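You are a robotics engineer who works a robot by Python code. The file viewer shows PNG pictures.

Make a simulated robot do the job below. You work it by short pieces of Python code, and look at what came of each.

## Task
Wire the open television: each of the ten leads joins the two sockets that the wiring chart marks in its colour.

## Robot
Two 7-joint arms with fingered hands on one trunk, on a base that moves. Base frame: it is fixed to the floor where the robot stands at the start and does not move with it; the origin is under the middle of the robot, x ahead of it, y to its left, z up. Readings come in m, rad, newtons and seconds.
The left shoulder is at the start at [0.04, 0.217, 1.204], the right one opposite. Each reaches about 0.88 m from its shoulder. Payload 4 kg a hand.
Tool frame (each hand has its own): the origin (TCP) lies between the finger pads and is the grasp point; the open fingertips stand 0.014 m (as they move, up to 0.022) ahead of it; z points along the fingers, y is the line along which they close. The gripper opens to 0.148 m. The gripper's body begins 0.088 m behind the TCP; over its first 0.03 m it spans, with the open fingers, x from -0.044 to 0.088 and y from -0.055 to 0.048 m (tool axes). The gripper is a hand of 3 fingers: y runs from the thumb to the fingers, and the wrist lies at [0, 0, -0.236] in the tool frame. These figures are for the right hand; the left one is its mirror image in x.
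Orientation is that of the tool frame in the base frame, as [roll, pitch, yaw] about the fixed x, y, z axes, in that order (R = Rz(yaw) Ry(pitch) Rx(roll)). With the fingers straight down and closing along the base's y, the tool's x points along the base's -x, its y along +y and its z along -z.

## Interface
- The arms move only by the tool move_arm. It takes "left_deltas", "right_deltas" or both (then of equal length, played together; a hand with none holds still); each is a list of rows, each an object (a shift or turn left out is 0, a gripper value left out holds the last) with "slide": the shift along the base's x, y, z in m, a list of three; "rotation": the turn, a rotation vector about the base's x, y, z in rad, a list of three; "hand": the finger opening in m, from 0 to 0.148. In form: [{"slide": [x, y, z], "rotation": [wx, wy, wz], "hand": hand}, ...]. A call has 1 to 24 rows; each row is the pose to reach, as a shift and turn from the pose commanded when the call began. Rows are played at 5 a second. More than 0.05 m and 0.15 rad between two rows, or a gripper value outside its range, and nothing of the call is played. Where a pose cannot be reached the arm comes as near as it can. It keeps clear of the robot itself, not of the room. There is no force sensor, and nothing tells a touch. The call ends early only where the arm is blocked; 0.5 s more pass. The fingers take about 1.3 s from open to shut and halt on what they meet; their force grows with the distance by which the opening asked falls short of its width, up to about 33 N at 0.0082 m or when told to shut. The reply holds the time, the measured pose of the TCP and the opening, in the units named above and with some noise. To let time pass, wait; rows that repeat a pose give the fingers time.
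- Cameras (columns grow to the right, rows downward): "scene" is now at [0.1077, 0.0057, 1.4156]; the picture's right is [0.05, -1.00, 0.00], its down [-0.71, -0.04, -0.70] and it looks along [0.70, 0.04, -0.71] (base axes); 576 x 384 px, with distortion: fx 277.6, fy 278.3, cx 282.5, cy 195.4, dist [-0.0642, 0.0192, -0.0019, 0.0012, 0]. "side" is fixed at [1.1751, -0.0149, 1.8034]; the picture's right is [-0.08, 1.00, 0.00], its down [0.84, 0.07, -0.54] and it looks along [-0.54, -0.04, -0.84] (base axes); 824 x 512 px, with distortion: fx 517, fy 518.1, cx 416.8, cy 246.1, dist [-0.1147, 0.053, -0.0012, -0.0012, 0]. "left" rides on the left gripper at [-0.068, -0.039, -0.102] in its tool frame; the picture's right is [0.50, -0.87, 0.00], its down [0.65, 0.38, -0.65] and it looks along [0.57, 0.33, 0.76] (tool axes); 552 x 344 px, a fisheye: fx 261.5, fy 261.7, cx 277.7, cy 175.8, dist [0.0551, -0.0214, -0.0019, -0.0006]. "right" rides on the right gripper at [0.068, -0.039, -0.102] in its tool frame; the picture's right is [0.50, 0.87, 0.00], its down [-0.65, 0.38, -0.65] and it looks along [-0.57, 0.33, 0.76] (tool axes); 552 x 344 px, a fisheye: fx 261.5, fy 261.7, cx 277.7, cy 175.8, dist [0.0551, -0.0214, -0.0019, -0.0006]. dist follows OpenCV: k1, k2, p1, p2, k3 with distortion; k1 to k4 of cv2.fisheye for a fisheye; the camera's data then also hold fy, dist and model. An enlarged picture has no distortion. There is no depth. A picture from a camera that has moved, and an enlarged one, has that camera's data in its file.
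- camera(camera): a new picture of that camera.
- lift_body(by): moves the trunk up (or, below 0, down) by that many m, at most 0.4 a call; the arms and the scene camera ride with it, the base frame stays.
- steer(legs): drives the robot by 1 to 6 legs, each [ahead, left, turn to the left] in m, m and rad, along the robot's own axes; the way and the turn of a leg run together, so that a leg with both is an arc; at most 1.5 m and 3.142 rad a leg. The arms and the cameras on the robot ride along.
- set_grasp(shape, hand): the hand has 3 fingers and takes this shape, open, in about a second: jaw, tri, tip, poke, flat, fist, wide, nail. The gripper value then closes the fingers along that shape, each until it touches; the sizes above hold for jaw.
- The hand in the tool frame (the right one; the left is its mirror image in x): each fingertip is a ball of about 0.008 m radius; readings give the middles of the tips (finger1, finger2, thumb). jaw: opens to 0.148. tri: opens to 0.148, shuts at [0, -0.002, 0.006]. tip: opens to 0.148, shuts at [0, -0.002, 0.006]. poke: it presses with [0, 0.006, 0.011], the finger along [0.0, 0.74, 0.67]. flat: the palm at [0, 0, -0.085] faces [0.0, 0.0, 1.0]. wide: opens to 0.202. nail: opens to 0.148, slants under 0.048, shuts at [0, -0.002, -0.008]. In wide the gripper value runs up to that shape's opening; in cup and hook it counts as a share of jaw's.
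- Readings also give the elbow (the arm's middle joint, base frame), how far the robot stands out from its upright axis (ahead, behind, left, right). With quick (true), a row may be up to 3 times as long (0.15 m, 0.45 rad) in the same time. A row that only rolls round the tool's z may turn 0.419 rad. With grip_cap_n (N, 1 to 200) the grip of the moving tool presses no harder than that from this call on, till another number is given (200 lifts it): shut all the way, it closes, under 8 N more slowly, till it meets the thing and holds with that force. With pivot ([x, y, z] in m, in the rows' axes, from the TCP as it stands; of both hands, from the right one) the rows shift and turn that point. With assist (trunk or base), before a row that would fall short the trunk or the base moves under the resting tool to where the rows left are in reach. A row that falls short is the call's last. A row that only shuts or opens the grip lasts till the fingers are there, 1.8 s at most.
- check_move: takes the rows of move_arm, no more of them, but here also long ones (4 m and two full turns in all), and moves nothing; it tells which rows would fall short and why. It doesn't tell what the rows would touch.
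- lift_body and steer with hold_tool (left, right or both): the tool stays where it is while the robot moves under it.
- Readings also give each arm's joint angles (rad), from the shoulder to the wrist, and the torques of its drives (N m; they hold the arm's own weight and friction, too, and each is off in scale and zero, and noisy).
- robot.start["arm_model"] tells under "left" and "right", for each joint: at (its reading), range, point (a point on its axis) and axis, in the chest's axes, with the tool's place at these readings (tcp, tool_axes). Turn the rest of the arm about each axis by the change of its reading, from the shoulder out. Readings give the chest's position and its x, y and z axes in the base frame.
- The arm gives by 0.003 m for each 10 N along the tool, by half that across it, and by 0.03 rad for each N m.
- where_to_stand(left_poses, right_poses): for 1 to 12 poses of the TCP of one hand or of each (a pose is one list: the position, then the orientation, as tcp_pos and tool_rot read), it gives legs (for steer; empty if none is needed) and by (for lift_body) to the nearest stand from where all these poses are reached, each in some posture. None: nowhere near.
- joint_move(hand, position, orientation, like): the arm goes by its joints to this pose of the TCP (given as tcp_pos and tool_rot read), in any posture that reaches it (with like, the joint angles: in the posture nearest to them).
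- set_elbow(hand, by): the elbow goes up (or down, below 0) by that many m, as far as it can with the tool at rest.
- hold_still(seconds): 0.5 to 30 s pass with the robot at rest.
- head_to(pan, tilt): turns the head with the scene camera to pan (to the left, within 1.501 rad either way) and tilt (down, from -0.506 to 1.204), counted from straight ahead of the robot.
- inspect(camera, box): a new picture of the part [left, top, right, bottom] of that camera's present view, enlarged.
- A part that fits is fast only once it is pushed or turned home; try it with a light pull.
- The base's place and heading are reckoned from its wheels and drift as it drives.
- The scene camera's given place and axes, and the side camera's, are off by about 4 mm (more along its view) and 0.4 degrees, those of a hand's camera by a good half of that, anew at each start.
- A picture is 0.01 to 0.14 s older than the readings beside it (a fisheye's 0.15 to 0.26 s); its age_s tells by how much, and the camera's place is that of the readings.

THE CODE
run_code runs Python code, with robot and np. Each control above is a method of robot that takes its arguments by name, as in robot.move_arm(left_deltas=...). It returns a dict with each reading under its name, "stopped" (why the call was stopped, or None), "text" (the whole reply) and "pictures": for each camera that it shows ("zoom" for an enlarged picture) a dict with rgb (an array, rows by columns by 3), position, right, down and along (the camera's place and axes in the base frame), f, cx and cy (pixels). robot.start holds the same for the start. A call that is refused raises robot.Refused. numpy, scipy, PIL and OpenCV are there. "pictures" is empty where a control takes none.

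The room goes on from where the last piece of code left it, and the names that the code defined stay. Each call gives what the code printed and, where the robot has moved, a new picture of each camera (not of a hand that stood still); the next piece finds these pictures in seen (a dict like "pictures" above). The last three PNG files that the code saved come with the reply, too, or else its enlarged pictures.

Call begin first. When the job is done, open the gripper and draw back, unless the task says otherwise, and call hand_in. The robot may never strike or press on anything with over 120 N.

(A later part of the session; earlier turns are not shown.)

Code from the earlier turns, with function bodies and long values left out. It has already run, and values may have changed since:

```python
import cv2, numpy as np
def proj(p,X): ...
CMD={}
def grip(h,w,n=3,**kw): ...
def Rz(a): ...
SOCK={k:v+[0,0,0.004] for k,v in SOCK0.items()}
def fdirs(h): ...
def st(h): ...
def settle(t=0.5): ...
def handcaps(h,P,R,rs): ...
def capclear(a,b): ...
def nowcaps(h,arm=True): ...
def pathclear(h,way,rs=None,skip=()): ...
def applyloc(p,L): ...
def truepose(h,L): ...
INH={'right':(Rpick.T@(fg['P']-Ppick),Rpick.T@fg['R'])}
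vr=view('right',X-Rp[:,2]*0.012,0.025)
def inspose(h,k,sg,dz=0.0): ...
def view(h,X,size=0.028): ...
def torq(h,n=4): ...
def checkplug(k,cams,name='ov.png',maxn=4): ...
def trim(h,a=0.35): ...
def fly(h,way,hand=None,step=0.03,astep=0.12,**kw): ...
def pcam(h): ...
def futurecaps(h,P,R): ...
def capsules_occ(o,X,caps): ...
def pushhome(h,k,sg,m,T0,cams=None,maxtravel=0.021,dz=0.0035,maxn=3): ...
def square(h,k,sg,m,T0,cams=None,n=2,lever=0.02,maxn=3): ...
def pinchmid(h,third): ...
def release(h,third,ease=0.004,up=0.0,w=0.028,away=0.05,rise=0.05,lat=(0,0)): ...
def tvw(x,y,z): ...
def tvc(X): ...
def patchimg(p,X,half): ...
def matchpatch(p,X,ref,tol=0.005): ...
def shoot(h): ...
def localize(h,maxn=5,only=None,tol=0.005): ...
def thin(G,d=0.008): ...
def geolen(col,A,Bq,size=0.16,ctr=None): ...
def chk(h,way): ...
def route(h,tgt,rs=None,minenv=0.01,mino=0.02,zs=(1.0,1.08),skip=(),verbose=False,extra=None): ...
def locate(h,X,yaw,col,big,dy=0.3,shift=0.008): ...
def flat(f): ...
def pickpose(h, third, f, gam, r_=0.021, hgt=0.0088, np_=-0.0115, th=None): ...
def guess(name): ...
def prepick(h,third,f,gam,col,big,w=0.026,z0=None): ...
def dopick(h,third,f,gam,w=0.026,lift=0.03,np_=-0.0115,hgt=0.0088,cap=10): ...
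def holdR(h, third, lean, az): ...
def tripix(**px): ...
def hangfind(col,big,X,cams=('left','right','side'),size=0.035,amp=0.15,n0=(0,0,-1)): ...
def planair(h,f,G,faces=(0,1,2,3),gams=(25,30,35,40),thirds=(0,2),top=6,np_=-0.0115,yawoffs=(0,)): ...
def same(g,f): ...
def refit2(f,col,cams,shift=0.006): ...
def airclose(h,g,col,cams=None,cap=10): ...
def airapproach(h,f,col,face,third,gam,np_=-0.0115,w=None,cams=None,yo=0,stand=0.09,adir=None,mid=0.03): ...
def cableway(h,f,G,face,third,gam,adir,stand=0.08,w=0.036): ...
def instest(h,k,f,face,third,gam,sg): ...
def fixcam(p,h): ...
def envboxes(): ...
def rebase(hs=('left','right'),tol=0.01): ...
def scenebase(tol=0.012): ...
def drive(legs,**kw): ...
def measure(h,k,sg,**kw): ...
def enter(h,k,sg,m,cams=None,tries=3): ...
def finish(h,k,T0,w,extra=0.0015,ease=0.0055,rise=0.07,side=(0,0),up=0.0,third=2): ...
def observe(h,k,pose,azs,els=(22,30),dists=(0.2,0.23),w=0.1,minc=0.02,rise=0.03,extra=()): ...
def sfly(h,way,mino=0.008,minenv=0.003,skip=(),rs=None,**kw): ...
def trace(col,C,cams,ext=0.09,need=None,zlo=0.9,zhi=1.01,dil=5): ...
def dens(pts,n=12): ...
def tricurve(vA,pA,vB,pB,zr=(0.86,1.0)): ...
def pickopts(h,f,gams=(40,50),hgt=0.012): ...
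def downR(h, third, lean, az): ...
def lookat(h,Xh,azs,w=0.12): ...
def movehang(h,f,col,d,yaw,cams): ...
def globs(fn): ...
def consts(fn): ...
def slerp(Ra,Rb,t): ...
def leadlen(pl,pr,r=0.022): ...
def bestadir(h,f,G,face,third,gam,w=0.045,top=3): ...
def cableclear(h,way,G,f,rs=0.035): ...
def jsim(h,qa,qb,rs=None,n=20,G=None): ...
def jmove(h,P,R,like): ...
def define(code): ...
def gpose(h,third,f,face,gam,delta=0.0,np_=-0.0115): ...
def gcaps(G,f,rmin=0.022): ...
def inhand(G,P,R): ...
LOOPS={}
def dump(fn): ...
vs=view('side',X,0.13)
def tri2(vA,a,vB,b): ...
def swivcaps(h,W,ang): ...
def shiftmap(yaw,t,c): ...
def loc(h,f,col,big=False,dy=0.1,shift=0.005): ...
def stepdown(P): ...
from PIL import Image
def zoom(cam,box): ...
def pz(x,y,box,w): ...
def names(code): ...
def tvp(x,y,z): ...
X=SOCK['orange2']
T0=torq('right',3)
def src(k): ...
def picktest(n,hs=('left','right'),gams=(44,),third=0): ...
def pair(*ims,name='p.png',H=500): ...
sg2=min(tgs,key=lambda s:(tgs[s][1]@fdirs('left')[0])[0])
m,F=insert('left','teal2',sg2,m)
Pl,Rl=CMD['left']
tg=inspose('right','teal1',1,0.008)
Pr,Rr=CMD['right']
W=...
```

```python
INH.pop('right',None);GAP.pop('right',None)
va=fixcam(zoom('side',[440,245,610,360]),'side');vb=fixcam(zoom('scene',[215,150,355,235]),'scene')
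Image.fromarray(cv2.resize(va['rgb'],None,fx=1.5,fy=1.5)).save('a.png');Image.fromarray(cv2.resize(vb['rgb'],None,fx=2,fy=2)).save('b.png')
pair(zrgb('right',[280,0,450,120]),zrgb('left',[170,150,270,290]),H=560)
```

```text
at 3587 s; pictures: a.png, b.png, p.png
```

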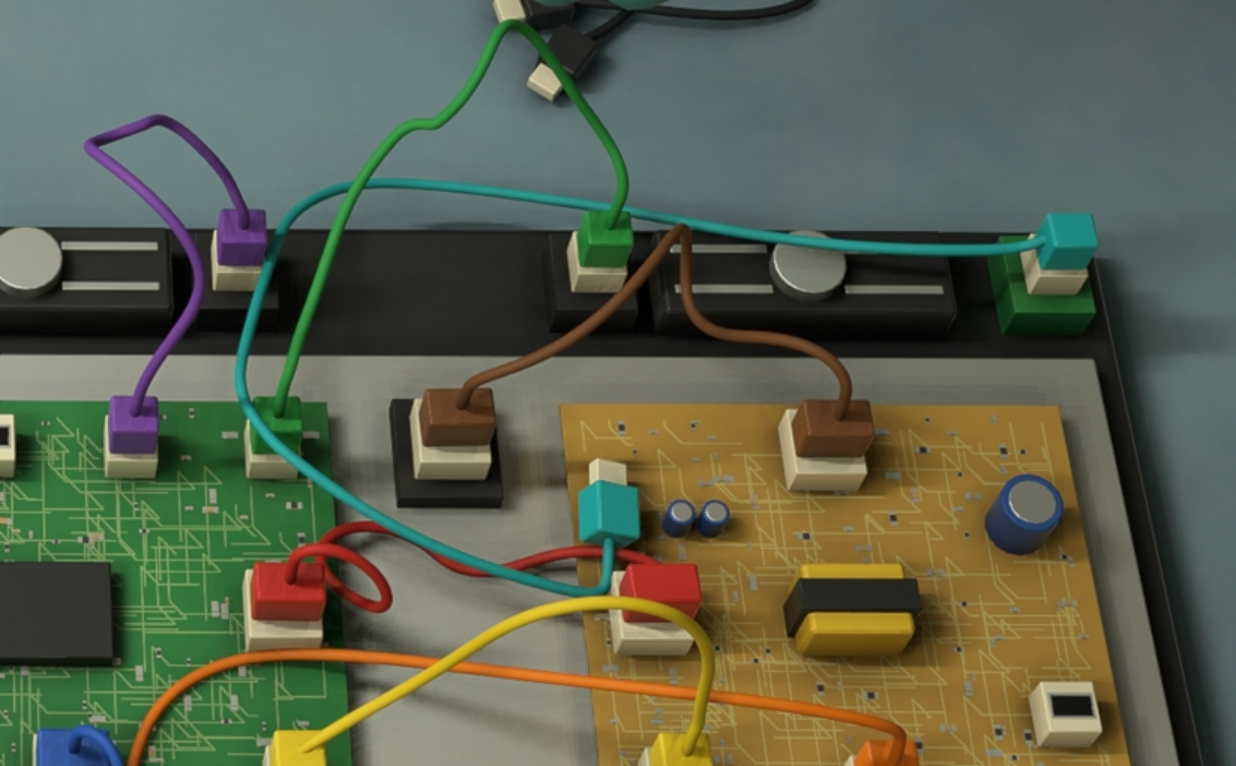

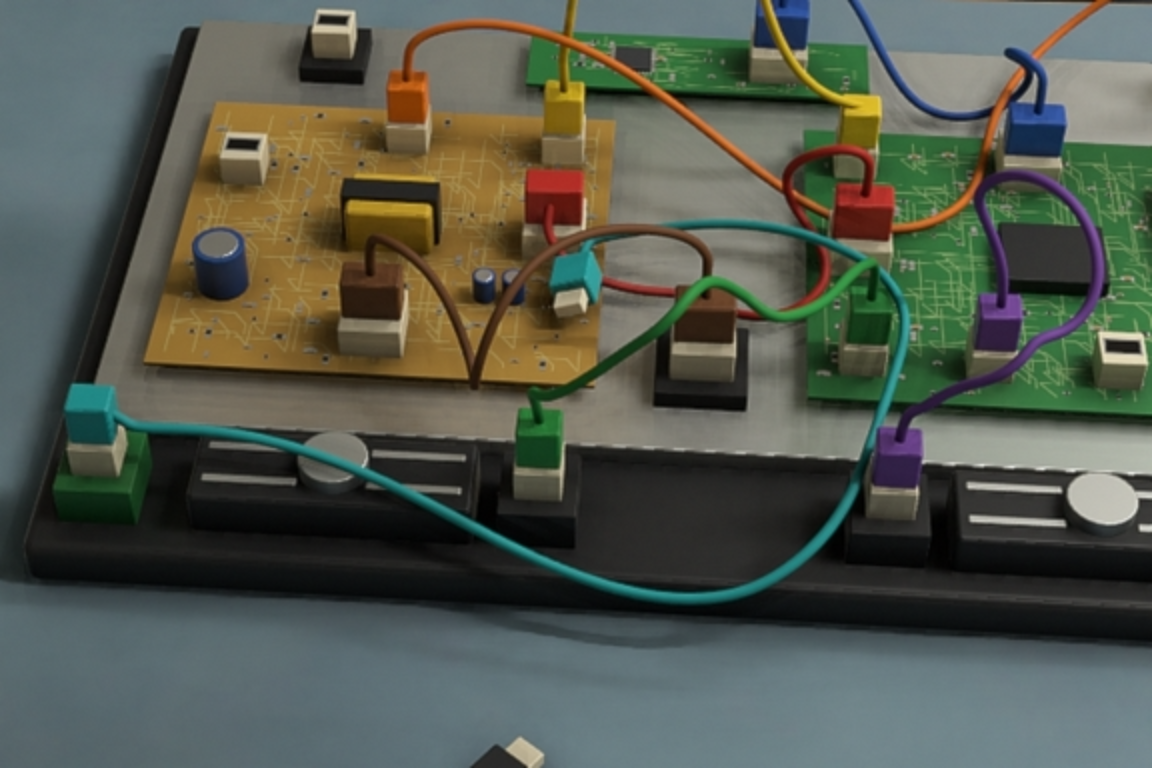

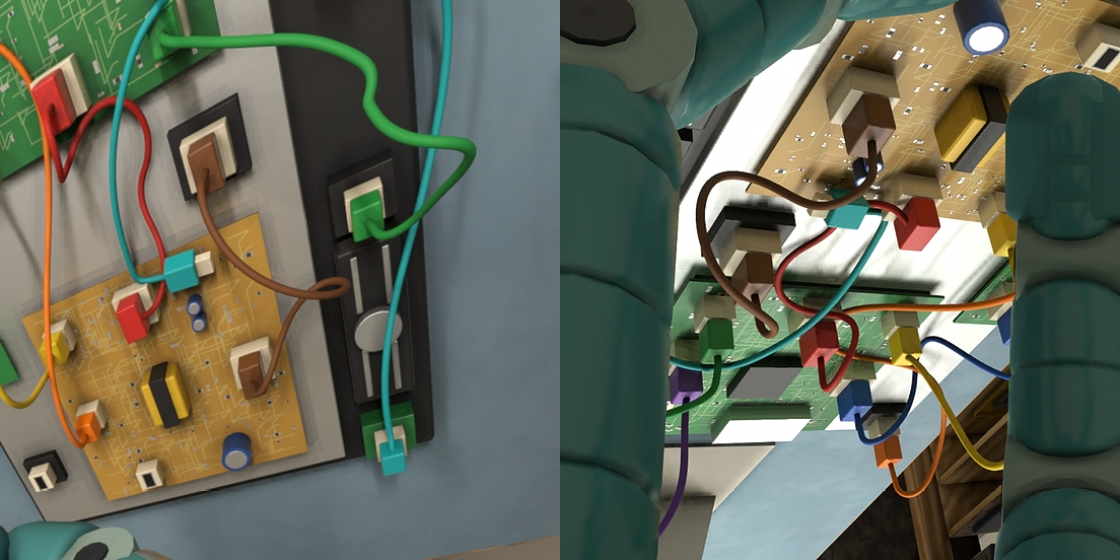

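```python
pA=np.array([(608,540),(606,575),(590,594),(540,582),(470,560),(400,525),(330,485),(270,440),(245,400),(245,350),(262,280),(290,215),(340,188),(400,183),(500,193),(620,211),(750,235),(900,247),(1040,242)])/1.5
pB=np.array([(585,255),(590,240),(610,233),(650,228),(720,223),(790,230),(850,246),(890,280),(905,320),(890,390),(865,470),(830,535),(770,580),(700,598),(620,590),(520,548),(420,497),(260,437),(120,420)])/2
C=tricurve2(va,pA,vb,pB)
LOOPS['teal']=C
pA=np.array([(280,410),(290,370),(320,270),(350,195),(390,135),(415,124),(440,120),(470,85),(500,30),(520,25),(560,70),(600,135),(622,185),(612,225)])/1.5
pB=np.array([(872,295),(872,268),(850,280),(815,305),(780,316),(750,300),(720,283),(700,295),(650,335),(590,378),(555,392),(535,392),(535,405),(538,420)])/2
LOOPS['green']=tricurve2(va,pA,vb,pB)
print([tuple(tvc(p).round().astype(int).tolist()) for p in LOOPS['red']])
```

```text
length 0.464 [(95, 46, 895), (110, 37, 892), (108, 17, 899), (103, -2, 905), (95, -21, 911), (84, -39, 916), (69, -53, 915), (49, -58, 914), (36, -56, 898), (20, -51, 887), (0, -45, 885), (-17, -37, 885), (-30, -20, 878), (-35, 0, 874), (-34, 21, 873), (-29, 41, 876), (-23, 62, 880), (-15, 81, 885), (-9, 102, 889), (-4, 122, 893), (0, 143, 898), (0, 165, 899), (0, 186, 901)]
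length 0.227 [(63, -48, 913), (56, -45, 928), (38, -39, 940), (20, -31, 950), (3, -20, 959), (-1, -4, 969), (-13, 7, 979), (-28, 20, 978), (-25, 33, 961), (-19, 45, 944), (-5, 55, 929), (0, 55, 911)]
[(116, -47, 911), (114, -41, 930), (120, -23, 921), (121, -27, 902), (103, -34, 892), (93, -19, 883), (97, 1, 876), (98, 24, 880), (97, 45, 887), (105, 58, 902)]
at 3587 s; pictures: none, as the robot has not moved
```

```python
define('''
def cablepinch(h,C,srange,N=6000,r=0.018,seed=0,top=5,lnr=(0,50),skiploops=(),tilt=35,wrot=0.0008,armcheck=True,oc=None,lar=(0,360)):
    rng=np.random.default_rng(seed);S=np.r_[0,np.cumsum(np.linalg.norm(np.diff(C,axis=0),axis=1))];LC=loopcaps(skiploops);B=envboxes();fd=np.array(fdirs(h));res=[]
    at=lambda s:np.array([np.interp(s,S,C[:,i]) for i in range(3)])
    for n in range(N):
        s=rng.uniform(*srange);X=at(s);t=at(s+0.012)-at(s-0.012);t/=np.linalg.norm(t)
        la=np.radians(rng.uniform(*lar));ln=np.radians(rng.uniform(*lnr));z=-np.array([np.cos(la)*np.sin(ln),np.sin(la)*np.sin(ln),np.cos(ln)])
        if abs(z@t)>np.sin(np.radians(tilt)): continue
        a=np.cross(z,t);a*=rng.choice([-1,1])/np.linalg.norm(a);i=rng.integers(3)
        R=np.c_[a,np.cross(z,a),z]@np.c_[fd[i],np.cross([0,0,1],fd[i]),[0,0,1]].T;P=X-R@(fd[i]*0.25*r+[0,0,0.004])
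        if np.linalg.norm(P-0.236*z-SH[h])>0.635: continue
        hc=handcaps(h,P,R,[r]*3);en=envclear(hc,B=B)
        if en[0]<0.001: continue
        if oc is not None and capclear(hc,oc)<0.02: continue
        lo=capclear(hc,LC);res.append([min(en[0],0.008)+0.7*min(lo,0.008)-wrot*np.linalg.norm(logR(R@CMD[h][1].T)),P,R,i,s,en,lo,np.degrees(la),np.degrees(ln)])
    res.sort(key=lambda x:-x[0]);res=res[:100]
    for x in res:
        lo2=min(capclear(handcaps(h,x[1]+(np.array([0,0,1.])-x[2][:,2])/2*u,x[2],[r]*3)[:9],LC) for u in np.arange(0.01,0.1,0.01));x.append(lo2);x[0]+=0.5*min(lo2,0.008)
    res.sort(key=lambda x:-x[0]);out=[]
    for x in res:
        q=armok(h,[(x[1]+np.array([0,0,0.1]),x[2]),(x[1],x[2])])
        if q is None or margin(h,q)<0.15 or envclear(armcaps(h,q))[0]<0.03: continue
        print(len(out),'third %d s %.3f'%tuple(x[3:5]),x[5],'loops %.4f az %.0f lean %.0f way %.4f'%tuple(x[6:10]),tvc(at(x[4])).round(),q.round(1));out.append(x[1:5])
        if len(out)>=top: break
    return out
''')
C=LOOPS['teal']
for h in ('right','left'): 
    print(h);pc=cablepinch(h,C,(0.012,0.17),N=15000,skiploops=('teal',))
    globals()['pc_'+h]=pc
```

```text
right
0 third 2 s 0.051 (0.0078, 'power') loops 0.0036 az 161 lean 21 way 0.0072 [105.   6. 903.] [ 1.4 -0.1 -1.5  0.7  1.6 -1.6 -1.6]
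1 third 2 s 0.048 (0.0068, 'power') loops 0.0021 az 167 lean 21 way 0.0072 [106.   9. 902.] [ 1.4 -0.1 -1.5  0.7  1.6 -1.6 -1.7]
2 third 2 s 0.048 (0.004, 'power') loops 0.0014 az 163 lean 27 way 0.0064 [106.   9. 902.] [ 1.4 -0.  -1.6  0.9  1.5 -1.6 -1.6]
3 third 2 s 0.056 (0.0014, 'power') loops 0.0027 az 143 lean 33 way 0.0096 [104.   1. 905.] [ 1.4 -0.2 -1.7  0.7  1.5 -1.7 -1.5]
4 third 2 s 0.065 (0.0034, 'power') loops 0.0035 az 143 lean 42 way 0.0027 [101.  -7. 907.] [ 1.5 -0.2 -1.8  0.8  1.5 -1.8 -1.2]
left
0 third 2 s 0.059 (0.0084, 'power') loops 0.0056 az 132 lean 22 way 0.0099 [104.  -1. 905.] [ 1.4  0.  -1.4  0.7 -2.1  1.4 -0. ]
1 third 2 s 0.059 (0.0074, 'plug_green1') loops 0.0052 az 143 lean 19 way 0.0086 [103.  -1. 906.] [ 1.4 -0.  -1.5  0.7 -2.1  1.4  0. ]
2 third 2 s 0.051 (0.0078, 'power') loops 0.0036 az 161 lean 21 way 0.0072 [105.   6. 903.] [ 1.4  0.  -1.5  0.9 -2.3  1.4  0.3]
3 third 1 s 0.056 (0.0091, 'plug_brown2') loops 0.0015 az 149 lean 20 way 0.0095 [104.   2. 904.] [ 1.3 -0.  -1.1  0.8 -2.6  1.6  2.1]
4 third 2 s 0.048 (0.0068, 'power') loops 0.0021 az 167 lean 21 way 0.0072 [106.   9. 902.] [ 1.4  0.  -1.5  0.8 -2.3  1.4  0.3]
at 3587 s; pictures: none, as the robot has not moved
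```

```python
P,R,i3,s0=pc_right[0];u=(np.array([0,0,1.])-R[:,2])/2
W=[(P+u*0.14,R),(P+u*0.09,R)];print(pathclear('right',W),lclear('right',W,[0.018]*3))
grip('right',0.021,n=2,grip_cap_n=10)
run1('right',W,step=0.015);run1('right',[(P+u*0.03,R)],step=0.006)
X=P+R@(np.array(fdirs('right')[i3])*0.25*0.018+[0,0,0.004])
vr=applyloc(view('right',X,0.05),localize('right',4));vs=view('side',X,0.05)
def drawc(v,C,X=None):
    im=v['rgb'].copy()
    for p in C: 
        uv=proj(v,p)
        if abs(uv[0])<3000 and abs(uv[1])<3000: cv2.circle(im,(int(uv[0]),int(uv[1])),3,(255,255,0),-1)
    if X is not None: uv=proj(v,X);cv2.circle(im,(int(uv[0]),int(uv[1])),5,(255,0,255),-1)
    return im
pair(drawc(vr,C[:8],X),drawc(vs,C[:8],X),H=552)
```

```text
Traceback (most recent call last):
  File "code504", line 2, in <module>
    W=[(P+u*0.14,R),(P+u*0.09,R)];print(pathclear('right',W),lclear('right',W,[0.018]*3))
                                                             ~~~~~~^^^^^^^^^^^^^^^^^^^^^
ValueError: input operand has more dimensions than allowed by the axis remapping
at 3587 s; pictures: none, as the robot has not moved
```

```python
W=[(P+u*0.14,R),(P+u*0.09,R)];print(pathclear('right',W),lclear('right',W,0.018))
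grip('right',0.021,n=2,grip_cap_n=10)
run1('right',W,step=0.015);run1('right',[(P+u*0.03,R)],step=0.006)
X=P+R@(np.array(fdirs('right')[i3])*0.25*0.018+[0,0,0.004])
vr=applyloc(view('right',X,0.05),localize('right',4));vs=view('side',X,0.05)
def drawc(v,C,X=None):
    im=v['rgb'].copy()
    for p in C: 
        uv=proj(v,p)
        if abs(uv[0])<3000 and abs(uv[1])<3000: cv2.circle(im,(int(uv[0]),int(uv[1])),3,(255,255,0),-1)
    if X is not None: uv=proj(v,X);cv2.circle(im,(int(uv[0]),int(uv[1])),5,(255,0,255),-1)
    return im
pair(drawc(vr,C[:8],X),drawc(vs,C[:8],X),H=552)
```

```text
{'ik': True, 'env': (0.0641, 'plug_brown2'), 'other': 0.1372, 'arm': (0.2423, 'plug_green2'), 'q': array([ 1.57, -0.03, -1.5 ,  0.88,  1.76, -1.86, -1.48])} 0.032
right tcp [0.75, 0.1208, 0.9924] q [1.573, -0.01, -1.501, 0.929, 1.763, -1.878, -1.438] elbow [0.4953, -0.0751, 1.2009] w 0.0213 tips r [0.0186 0.019  0.0186]
right tcp [0.7604, 0.1172, 0.933] q [1.475, -0.028, -1.51, 0.853, 1.632, -1.749, -1.532] elbow [0.4931, -0.0688, 1.164] w 0.0213 tips r [0.0186 0.019  0.0186]
at 3608 s; pictures: scene, right, side, p.png
```

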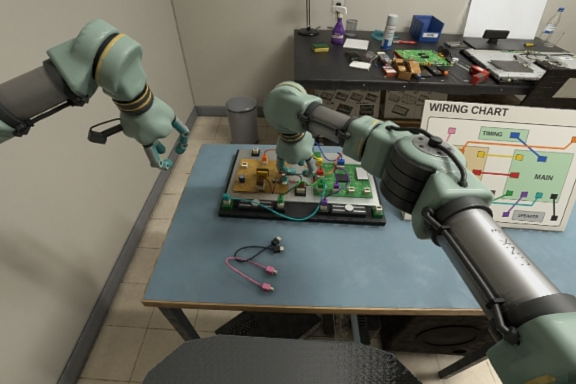

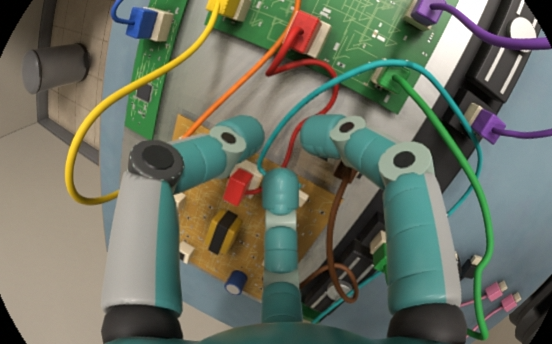

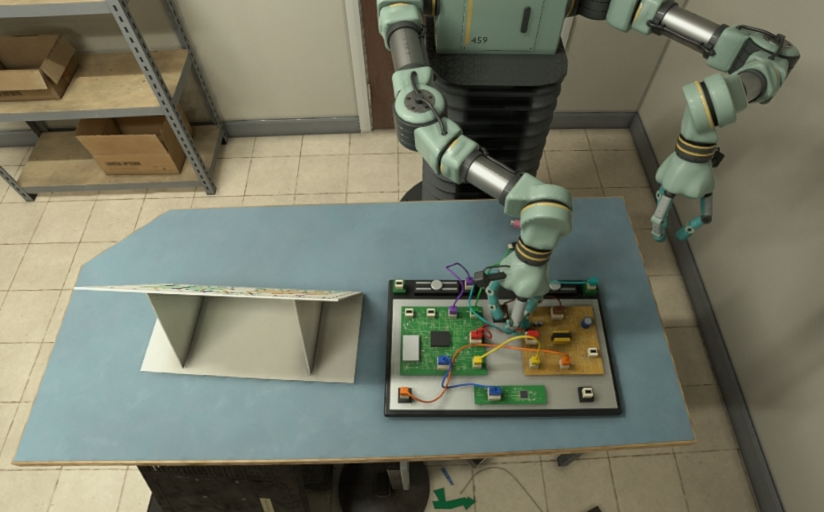

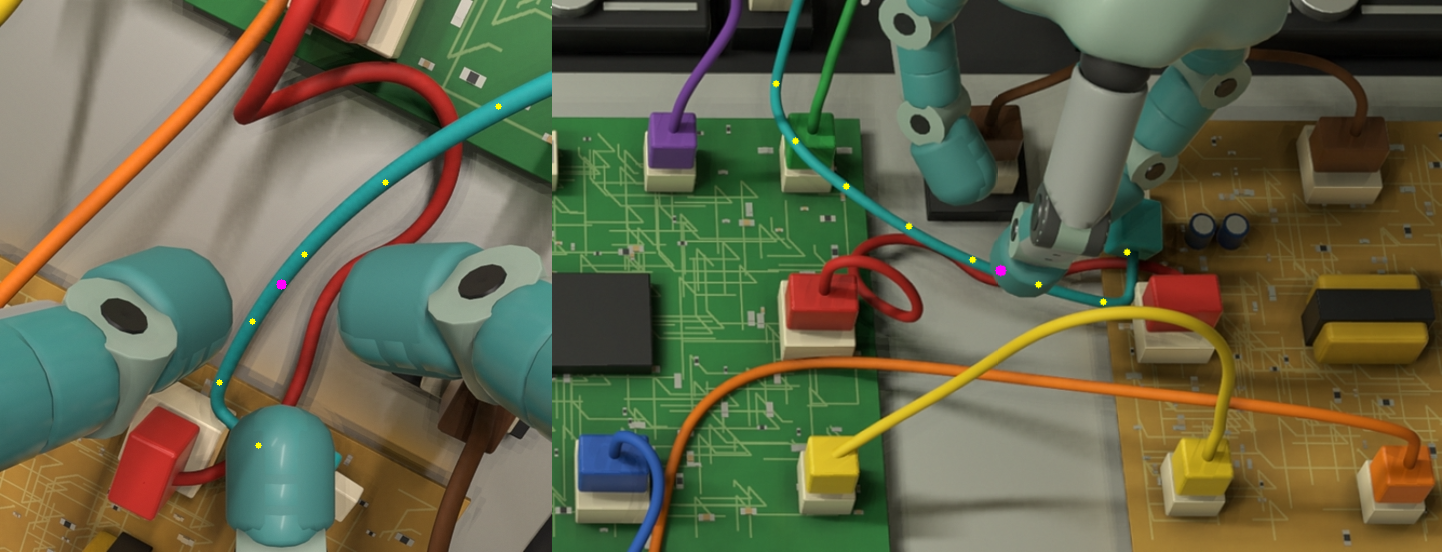

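```python
L_=localize('right',4);Pt,Rt=truepose('right',L_);e=CMD['right'][0]-Pt;print((e*1000).round(1))
run1('right',[(P+e,R)],step=0.004)
a=view('right',X,0.04)['rgb']
print(grip('right',0.0,n=4,grip_cap_n=8));settle(0.5);st('right')
b=view('right',X,0.04)['rgb']
run1('right',[(P+e+u*0.03,R)],step=0.004)
pair(a,b,view('side',X+u*0.02,0.05)['rgb'],H=520)
```

```text
[-0.3 -0.7  0.5]
right tcp [0.7652, 0.1144, 0.9066] q [1.429, -0.042, -1.511, 0.791, 1.576, -1.682, -1.585] elbow [0.4905, -0.0636, 1.1483] w 0.0213 tips r [0.0186 0.019  0.0186]
(0.0001, array([[ 0.0068,  0.0037,  0.0081],
       [-0.0082,  0.0061,  0.008 ],
       [-0.0001, -0.007 ,  0.0075]]))
right tcp [0.7655, 0.1147, 0.9068] q [1.429, -0.044, -1.511, 0.787, 1.576, -1.681, -1.588] elbow [0.4843, -0.0628, 1.1482] w 0.0001 tips r [0.0074 0.0102 0.0064]
right tcp [0.7591, 0.1169, 0.9339] q [1.47, -0.03, -1.494, 0.845, 1.63, -1.765, -1.532] elbow [0.4882, -0.069, 1.1666] w 0.0001 tips r [0.0074 0.0102 0.0064]
at 3624 s; pictures: scene, right, side, p.png
```

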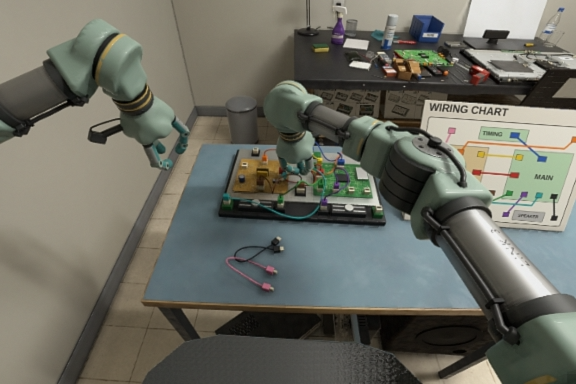

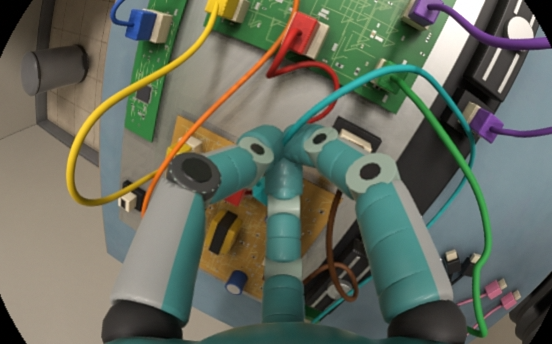

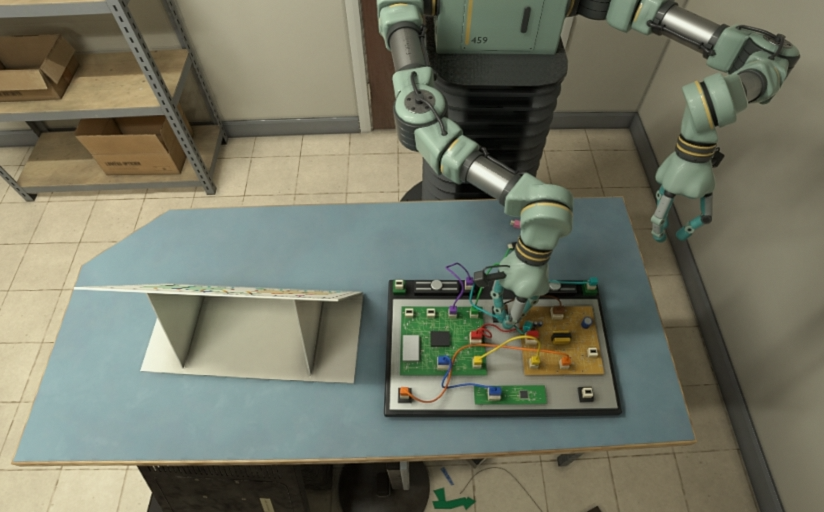

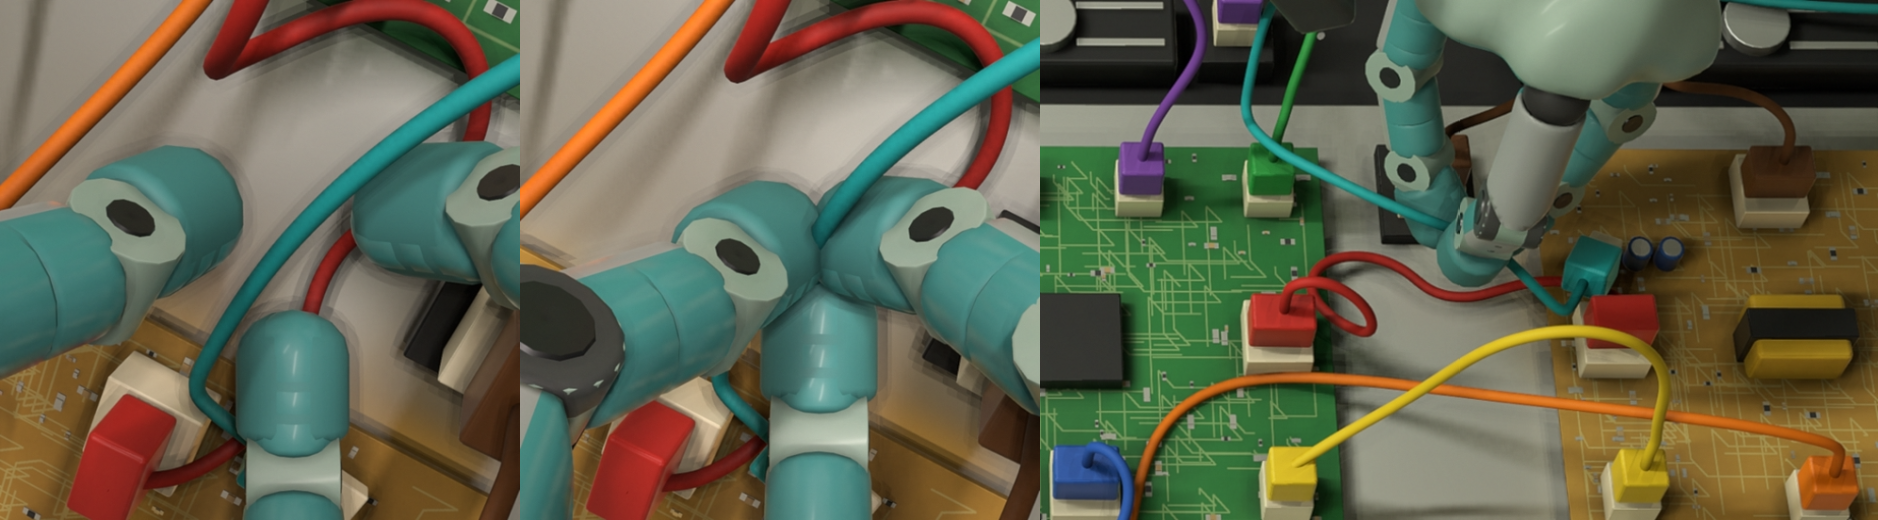

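```python
Pr,Rr=CMD['right']
W=[(tvp(95,-5,975),Rr@Rz(0.2)),(tvp(75,-35,1015),Rr@Rz(0.7)),(tvp(35,-55,1035),Rr@Rz(1.2))]
print(pathclear('right',W),lclear('right',W),chk('right',W))
run1('right',W,step=0.006,astep=0.07)
pair(zrgb('side',[400,170,640,370]),zrgb('scene',[200,100,400,260]),H=600)
```

```text
{'ik': True, 'env': (0.0332, 'plug_brown2'), 'other': 0.1549, 'arm': (0.206, 'plug_green2'), 'q': array([ 1.69,  0.25, -1.59,  1.36,  1.94, -1.94, -0.04])} 0.02 every row is in reach
right tcp [0.7055, 0.0495, 1.0356] q [1.71, 0.264, -1.614, 1.398, 1.95, -1.925, -0.017] elbow [0.4935, -0.1739, 1.2509] w 0.0001 tips r [0.0074 0.0099 0.0048]
at 3648 s; pictures: scene, right, side, p.png
```

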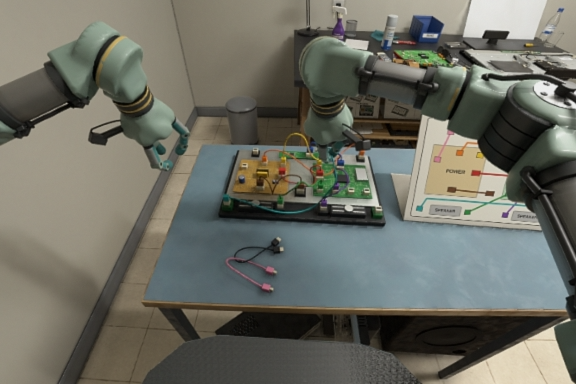

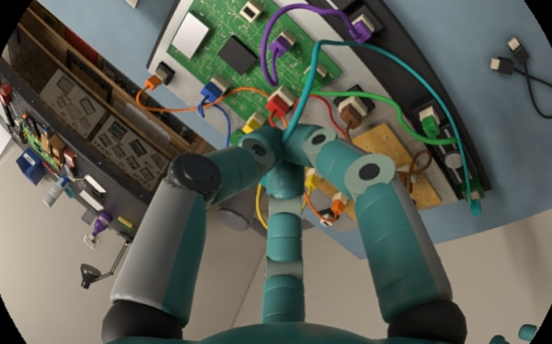

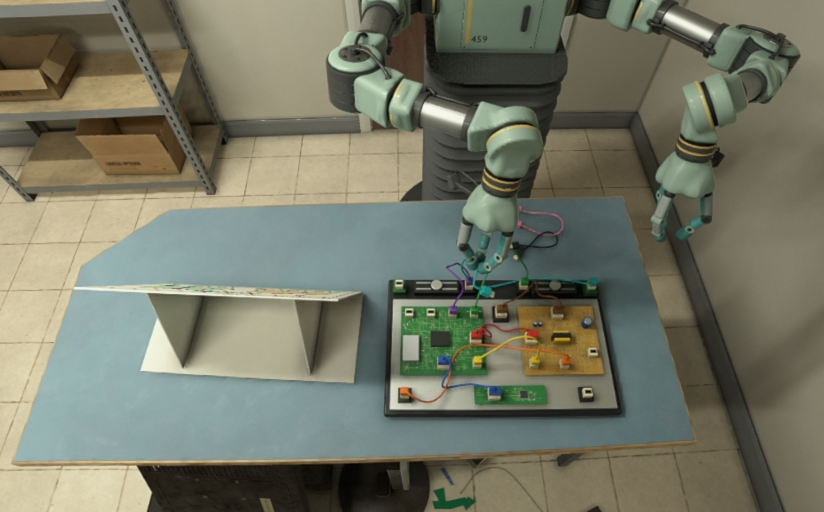

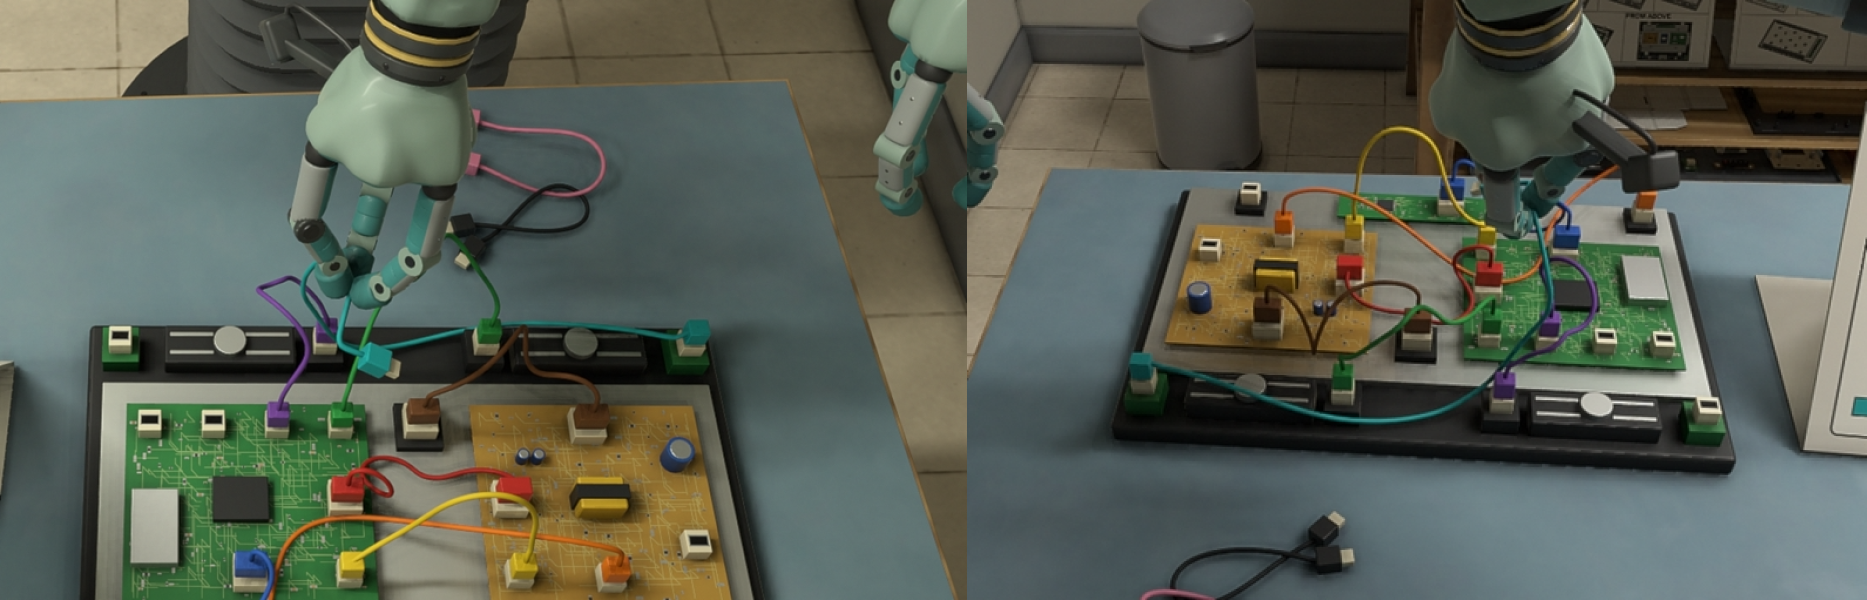

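```python
W=[(tvp(-20,-60,1060),Rr@Rz(1.5)),(tvp(-90,-50,1070),Rr@Rz(1.9)),(tvp(-130,-50,1070),Rr@Rz(2.1))]
print(pathclear('right',W),chk('right',W))
run1('right',W,step=0.006,astep=0.07);settle(1)
va=fixcam(zoom('side',[420,130,660,330]),'side');vb=fixcam(zoom('scene',[200,120,410,300]),'scene')
pair(va['rgb'],vb['rgb'],H=576)
```

```text
{'ik': True, 'env': (0.1133, 'plug_purple2'), 'other': 0.1901, 'arm': (0.2745, 'chartbk'), 'q': array([ 2.04,  0.32, -1.84,  2.03,  2.15, -1.76,  1.33])} every row is in reach
right tcp [0.5393, 0.0405, 1.0704] q [2.077, 0.325, -1.862, 2.049, 2.145, -1.728, 1.328] elbow [0.4548, -0.2028, 1.3652] w 0.0001 tips r [0.0074 0.0089 0.0048]
at 3676 s; pictures: scene, right, side, p.png
```

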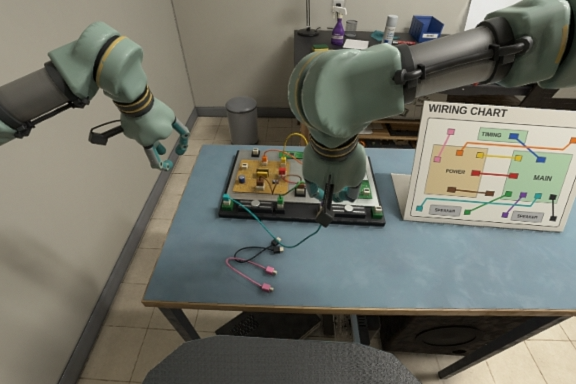

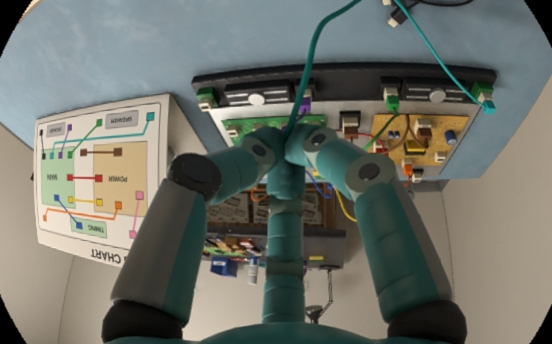

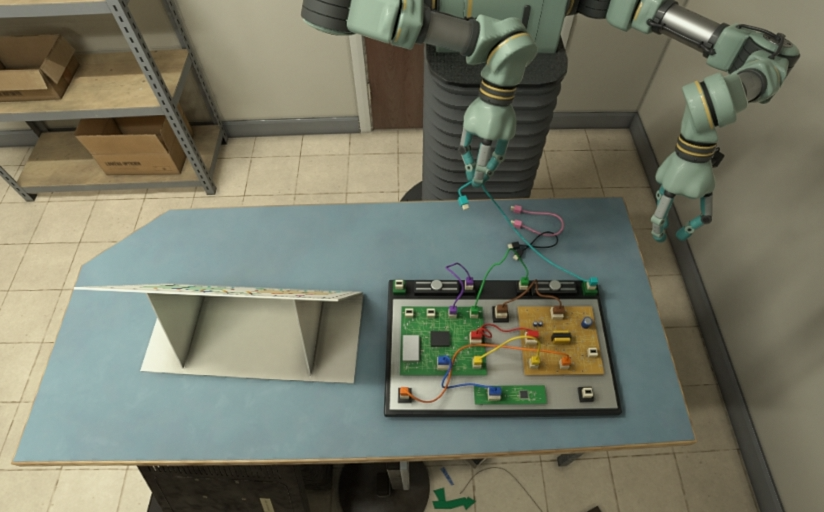

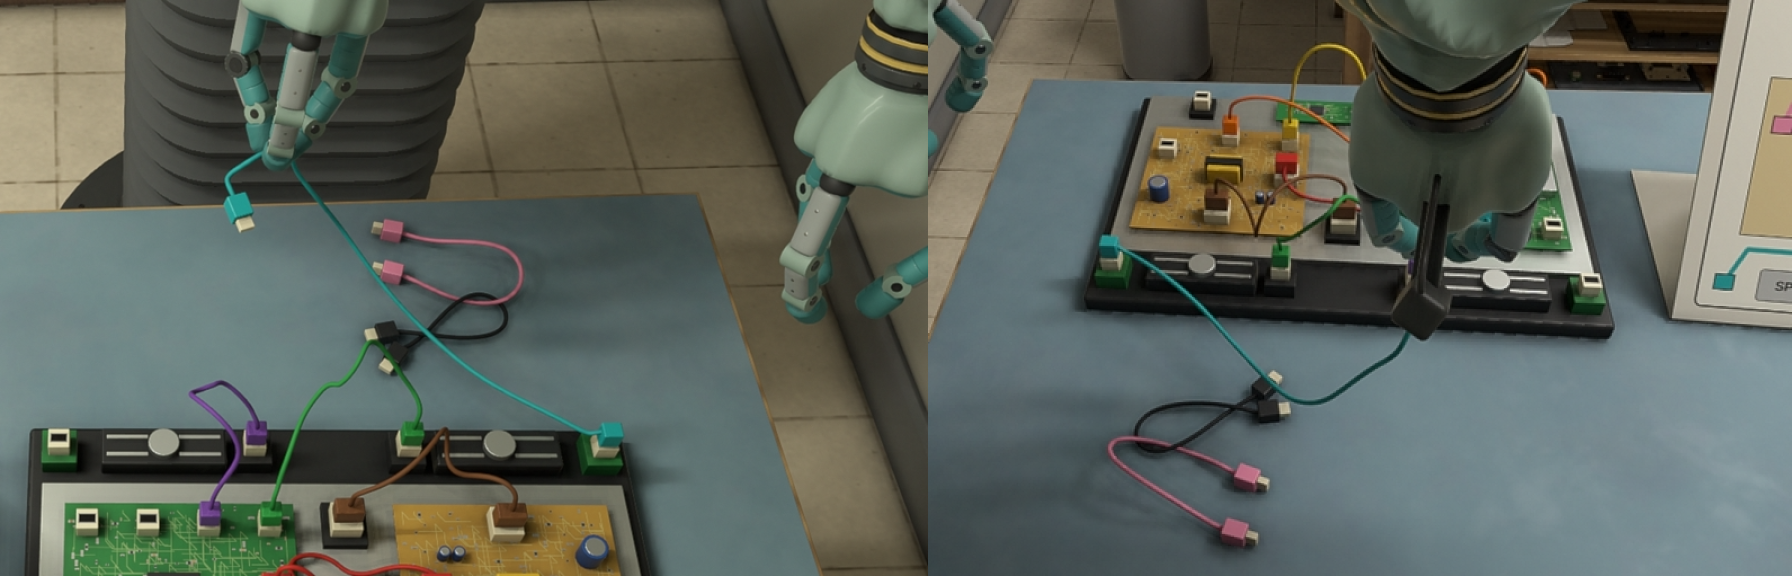

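```python
Rr2=CMD['right'][1]
R4=Rz(0.9)@Rr2@Rz(0.9)
W=[(tvp(-135,-80,1095),R4)]
print(pathclear('right',W),R4[:,2].round(2))
run1('right',W,step=0.005,astep=0.05);settle(1.5)
va=fixcam(zoom('side',[400,130,640,330]),'side');vb=fixcam(zoom('scene',[200,120,410,300]),'scene')
pair(va['rgb'],vb['rgb'],H=576)
```

```text
{'ik': True, 'env': (0.1907, 'plug_purple2'), 'other': 0.2371, 'arm': (0.3582, 'chartbk'), 'q': array([ 1.98,  0.65, -1.68,  2.15,  2.06, -1.57,  1.12])} [ 0.31  0.19 -0.93]
right tcp [0.5388, 0.013, 1.0956] q [1.995, 0.649, -1.684, 2.166, 2.066, -1.566, 1.131] elbow [0.4353, -0.3128, 1.3254] w 0.0001 tips r [0.0074 0.0089 0.0048]
at 3686 s; pictures: scene, right, side, p.png
```

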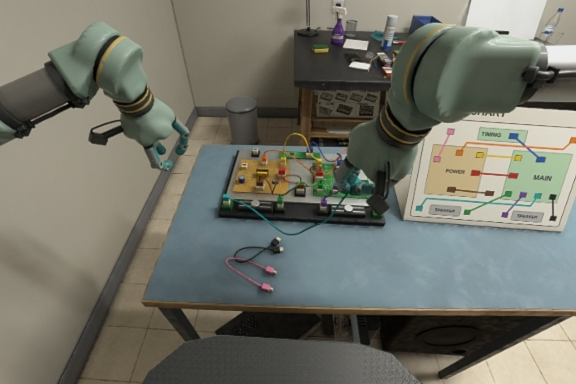

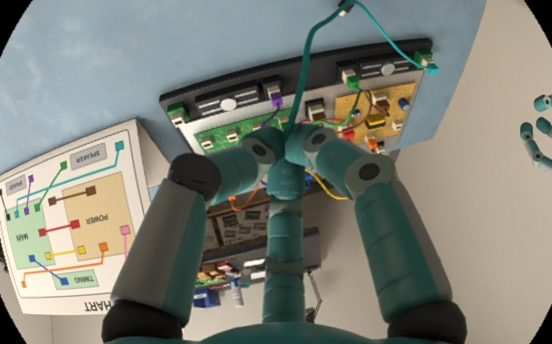

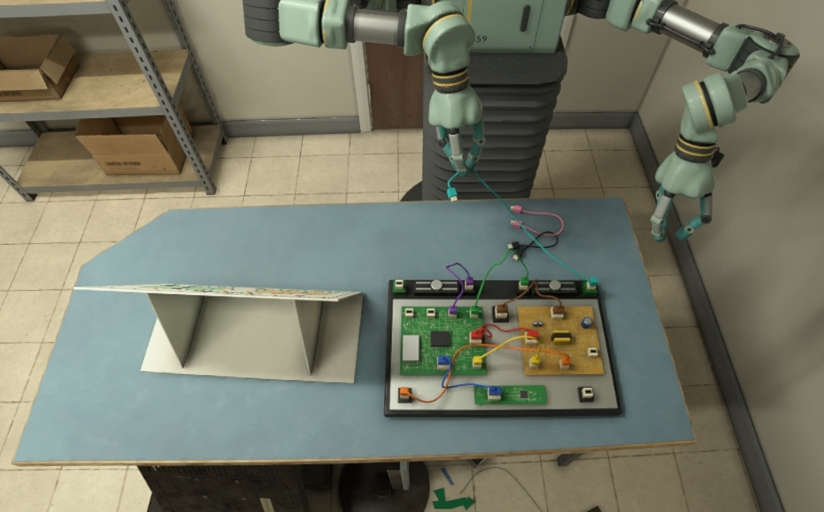

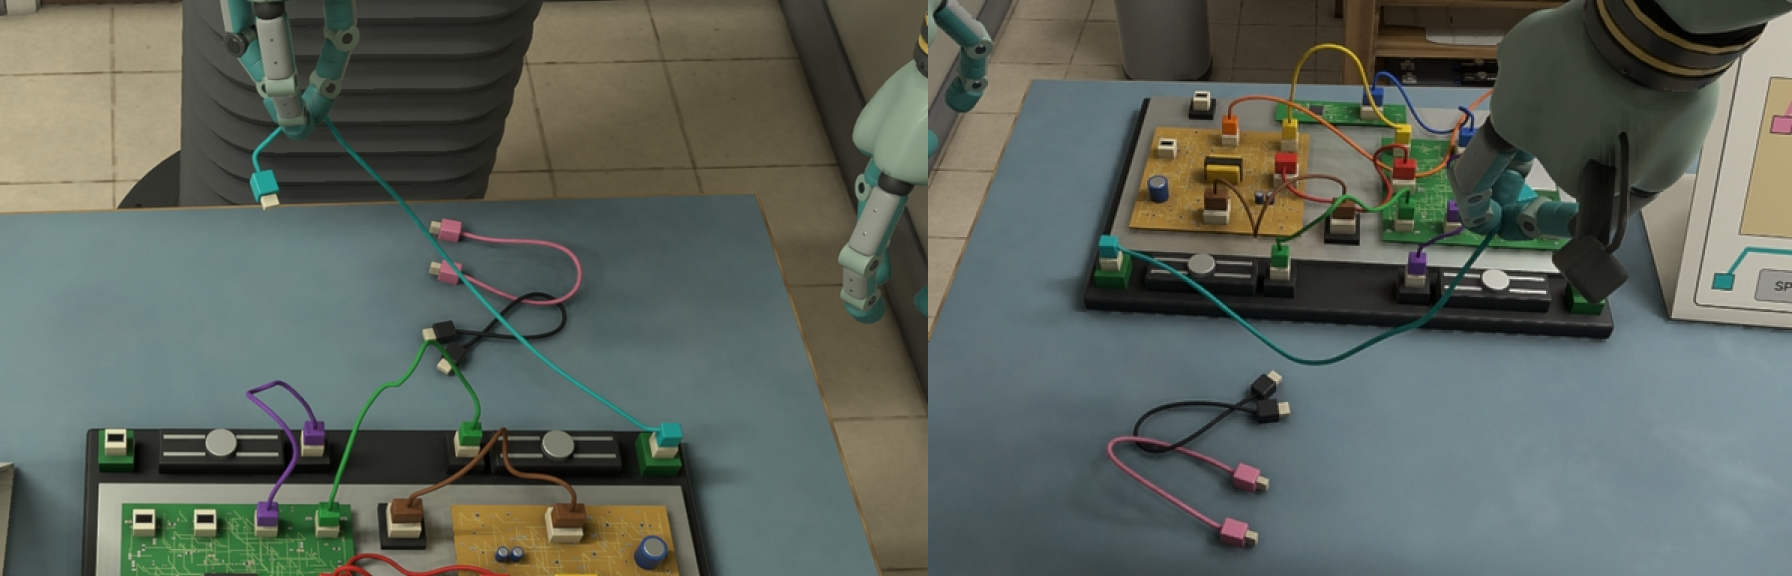

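```python
pA=np.array([(325,118),(350,152),(390,192),(430,235),(470,283),(510,330),(560,372),(610,405),(655,432)])*511/576
pB=(np.array([(1498,228),(1470,262),(1445,295),(1420,320),(1380,337),(1340,356),(1312,362),(1280,350),(1230,310),(1180,275),(1120,252)])-[928,0])*384/576
C=tricurve2(va,pA,vb,pB);LOOPS.pop('teal')
print(tvc(CMD['right'][0]))
pc=cablepinch('left',C,(0.10,0.12),N=3000,r=0.024,lnr=(35,65),lar=(90,170),tilt=15,oc=nowcaps('right'),top=6)
for x in pc: print((x[1]@fdirs('left')[x[2]]).round(2),x[1][:,2].round(2),round(capclear(handcaps('left',x[0],x[1],[0.024]*3),nowcaps('right')),3))
```

```text
length 0.389 [(-137, -66, 1082), (-150, -58, 1067), (-161, -51, 1051), (-162, -41, 1033), (-159, -30, 1017), (-157, -16, 1002), (-154, -3, 986), (-151, 10, 972), (-144, 23, 958), (-132, 37, 949), (-119, 49, 941), (-104, 62, 935), (-89, 75, 930), (-74, 88, 924), (-60, 103, 920), (-46, 118, 917), (-34, 134, 914), (-23, 150, 909), (-13, 168, 906), (-2, 185, 901)]
[-134.6251  -79.7016 1095.105 ]
0 third 0 s 0.116 (0.1264, 'table') loops 0.0957 az 128 lean 41 way 0.0992 [-156.   -8.  992.] [ 1.1  0.5 -1.1  2.3 -2.7  1.7  2.2]
1 third 0 s 0.112 (0.1287, 'table') loops 0.0953 az 126 lean 40 way 0.0988 [-156.  -11.  995.] [ 1.1  0.5 -1.1  2.2 -2.6  1.7  2.2]
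2 third 0 s 0.110 (0.1288, 'table') loops 0.0920 az 117 lean 37 way 0.0950 [-156.  -12.  996.] [ 1.2  0.5 -1.1  2.2 -2.5  1.7  2.1]
3 third 0 s 0.101 (0.1372, 'table') loops 0.0980 az 127 lean 41 way 0.1020 [-158.  -18. 1004.] [ 1.2  0.5 -1.1  2.3 -2.6  1.7  2.2]
4 third 0 s 0.104 (0.1337, 'table') loops 0.0946 az 120 lean 39 way 0.0980 [-157.  -16. 1001.] [ 1.2  0.5 -1.1  2.2 -2.5  1.7  2.1]
5 third 0 s 0.113 (0.1264, 'table') loops 0.0898 az 112 lean 36 way 0.0923 [-156.  -10.  995.] [ 1.2  0.5 -1.1  2.1 -2.4  1.7  2. ]
[-0.91 -0.25 -0.32] [ 0.41 -0.51 -0.76] 0.035
[-0.92 -0.23 -0.3 ] [ 0.38 -0.52 -0.76] 0.032
[-0.96 -0.15 -0.23] [ 0.27 -0.54 -0.8 ] 0.03
[-0.92 -0.25 -0.31] [ 0.39 -0.52 -0.76] 0.021
[-0.95 -0.19 -0.26] [ 0.32 -0.55 -0.77] 0.024
[-0.98 -0.1  -0.19] [ 0.22 -0.55 -0.81] 0.032
at 3686 s; pictures: none, as the robot has not moved
```

```python
P,R,i3,s0=pc[4];fd=np.array(fdirs('left'))
X=P+R@(fd[i3]*0.25*0.024+[0,0,0.004])
for i in (1,2):
    a=R@fd[i3];z=R[:,2];R_=np.c_[a,np.cross(z,a),z]@np.c_[fd[i],np.cross([0,0,1],fd[i]),[0,0,1]].T
    print(i,armok('left',[(P-0.06*z,R_),(P,R_)]))
i3=2;R=np.c_[a,np.cross(z,a),z]@np.c_[fd[i3],np.cross([0,0,1],fd[i3]),[0,0,1]].T
W,pen=plan_one('left',(P-0.04*z,R),up0=0.02,lift=0.03,rs=0.024,extra=linecaps(C))
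if pen<0.1:
    grip('left',0.032,n=2,grip_cap_n=10);run1('left',W,step=0.015)
    pair(drawc(view('left',X,0.05),C[:12],X),drawc(view('side',X,0.05),C[:12],X),drawc(view('right',X,0.05),C[:12],X),H=500)
```

```text
1 [ 1.4599  0.5506 -1.4809  2.1991 -2.3369  1.2465  0.3509]
2 None
left roll 235 penalty 0.33 {'other': 0.022, 'loops': 0.026, 'env': 0.154, 'mg': 0.25, 'q': array([ 1.7,  0.6, -1.7,  2.3, -2.2,  1.1, -1.6]), 'arms': 0.146, 'armenv': 0.229} 199
at 3686 s; pictures: none, as the robot has not moved
```

```python
i3=1;R=np.c_[a,np.cross(z,a),z]@np.c_[fd[i3],np.cross([0,0,1],fd[i3]),[0,0,1]].T
W,pen=plan_one('left',(P-0.04*z,R),up0=0.02,lift=0.0001,rs=0.024,extra=linecaps(C),N=60)
print(capclear(handcaps('left',P,R,[0.024]*3),nowcaps('right')),pathclear('left',W,rs=0.024))
if pen<0.6:
    grip('left',0.032,n=2,grip_cap_n=10);run1('left',W,step=0.015)
    pair(drawc(view('left',X,0.05),C[:12],X),drawc(view('side',X,0.05),C[:12],X),drawc(view('scene',X,0.05),C[:12],X),H=500)
```

```text
left roll 115 penalty 0.00 {'other': 0.03, 'loops': 0.026, 'env': 0.146, 'mg': 0.25, 'q': array([ 1.5,  0.6, -1.4,  2.3, -2.3,  1.3,  0.3]), 'arms': 0.146, 'armenv': 0.229} 0
0.024203979548119654 {'ik': True, 'env': (0.1464, 'plug_teal2'), 'other': 0.0302, 'arm': (0.2471, 'table'), 'q': array([ 1.47,  0.61, -1.38,  2.26, -2.27,  1.33,  0.3 ])}
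left tcp [0.5036, 0.0991, 1.0361] q [1.471, 0.607, -1.372, 2.279, -2.29, 1.354, 0.304] elbow [0.3895, 0.5014, 1.175] w 0.0314 tips r [0.0229 0.0239 0.0237]
at 3709 s; pictures: scene, left, side, p.png
```

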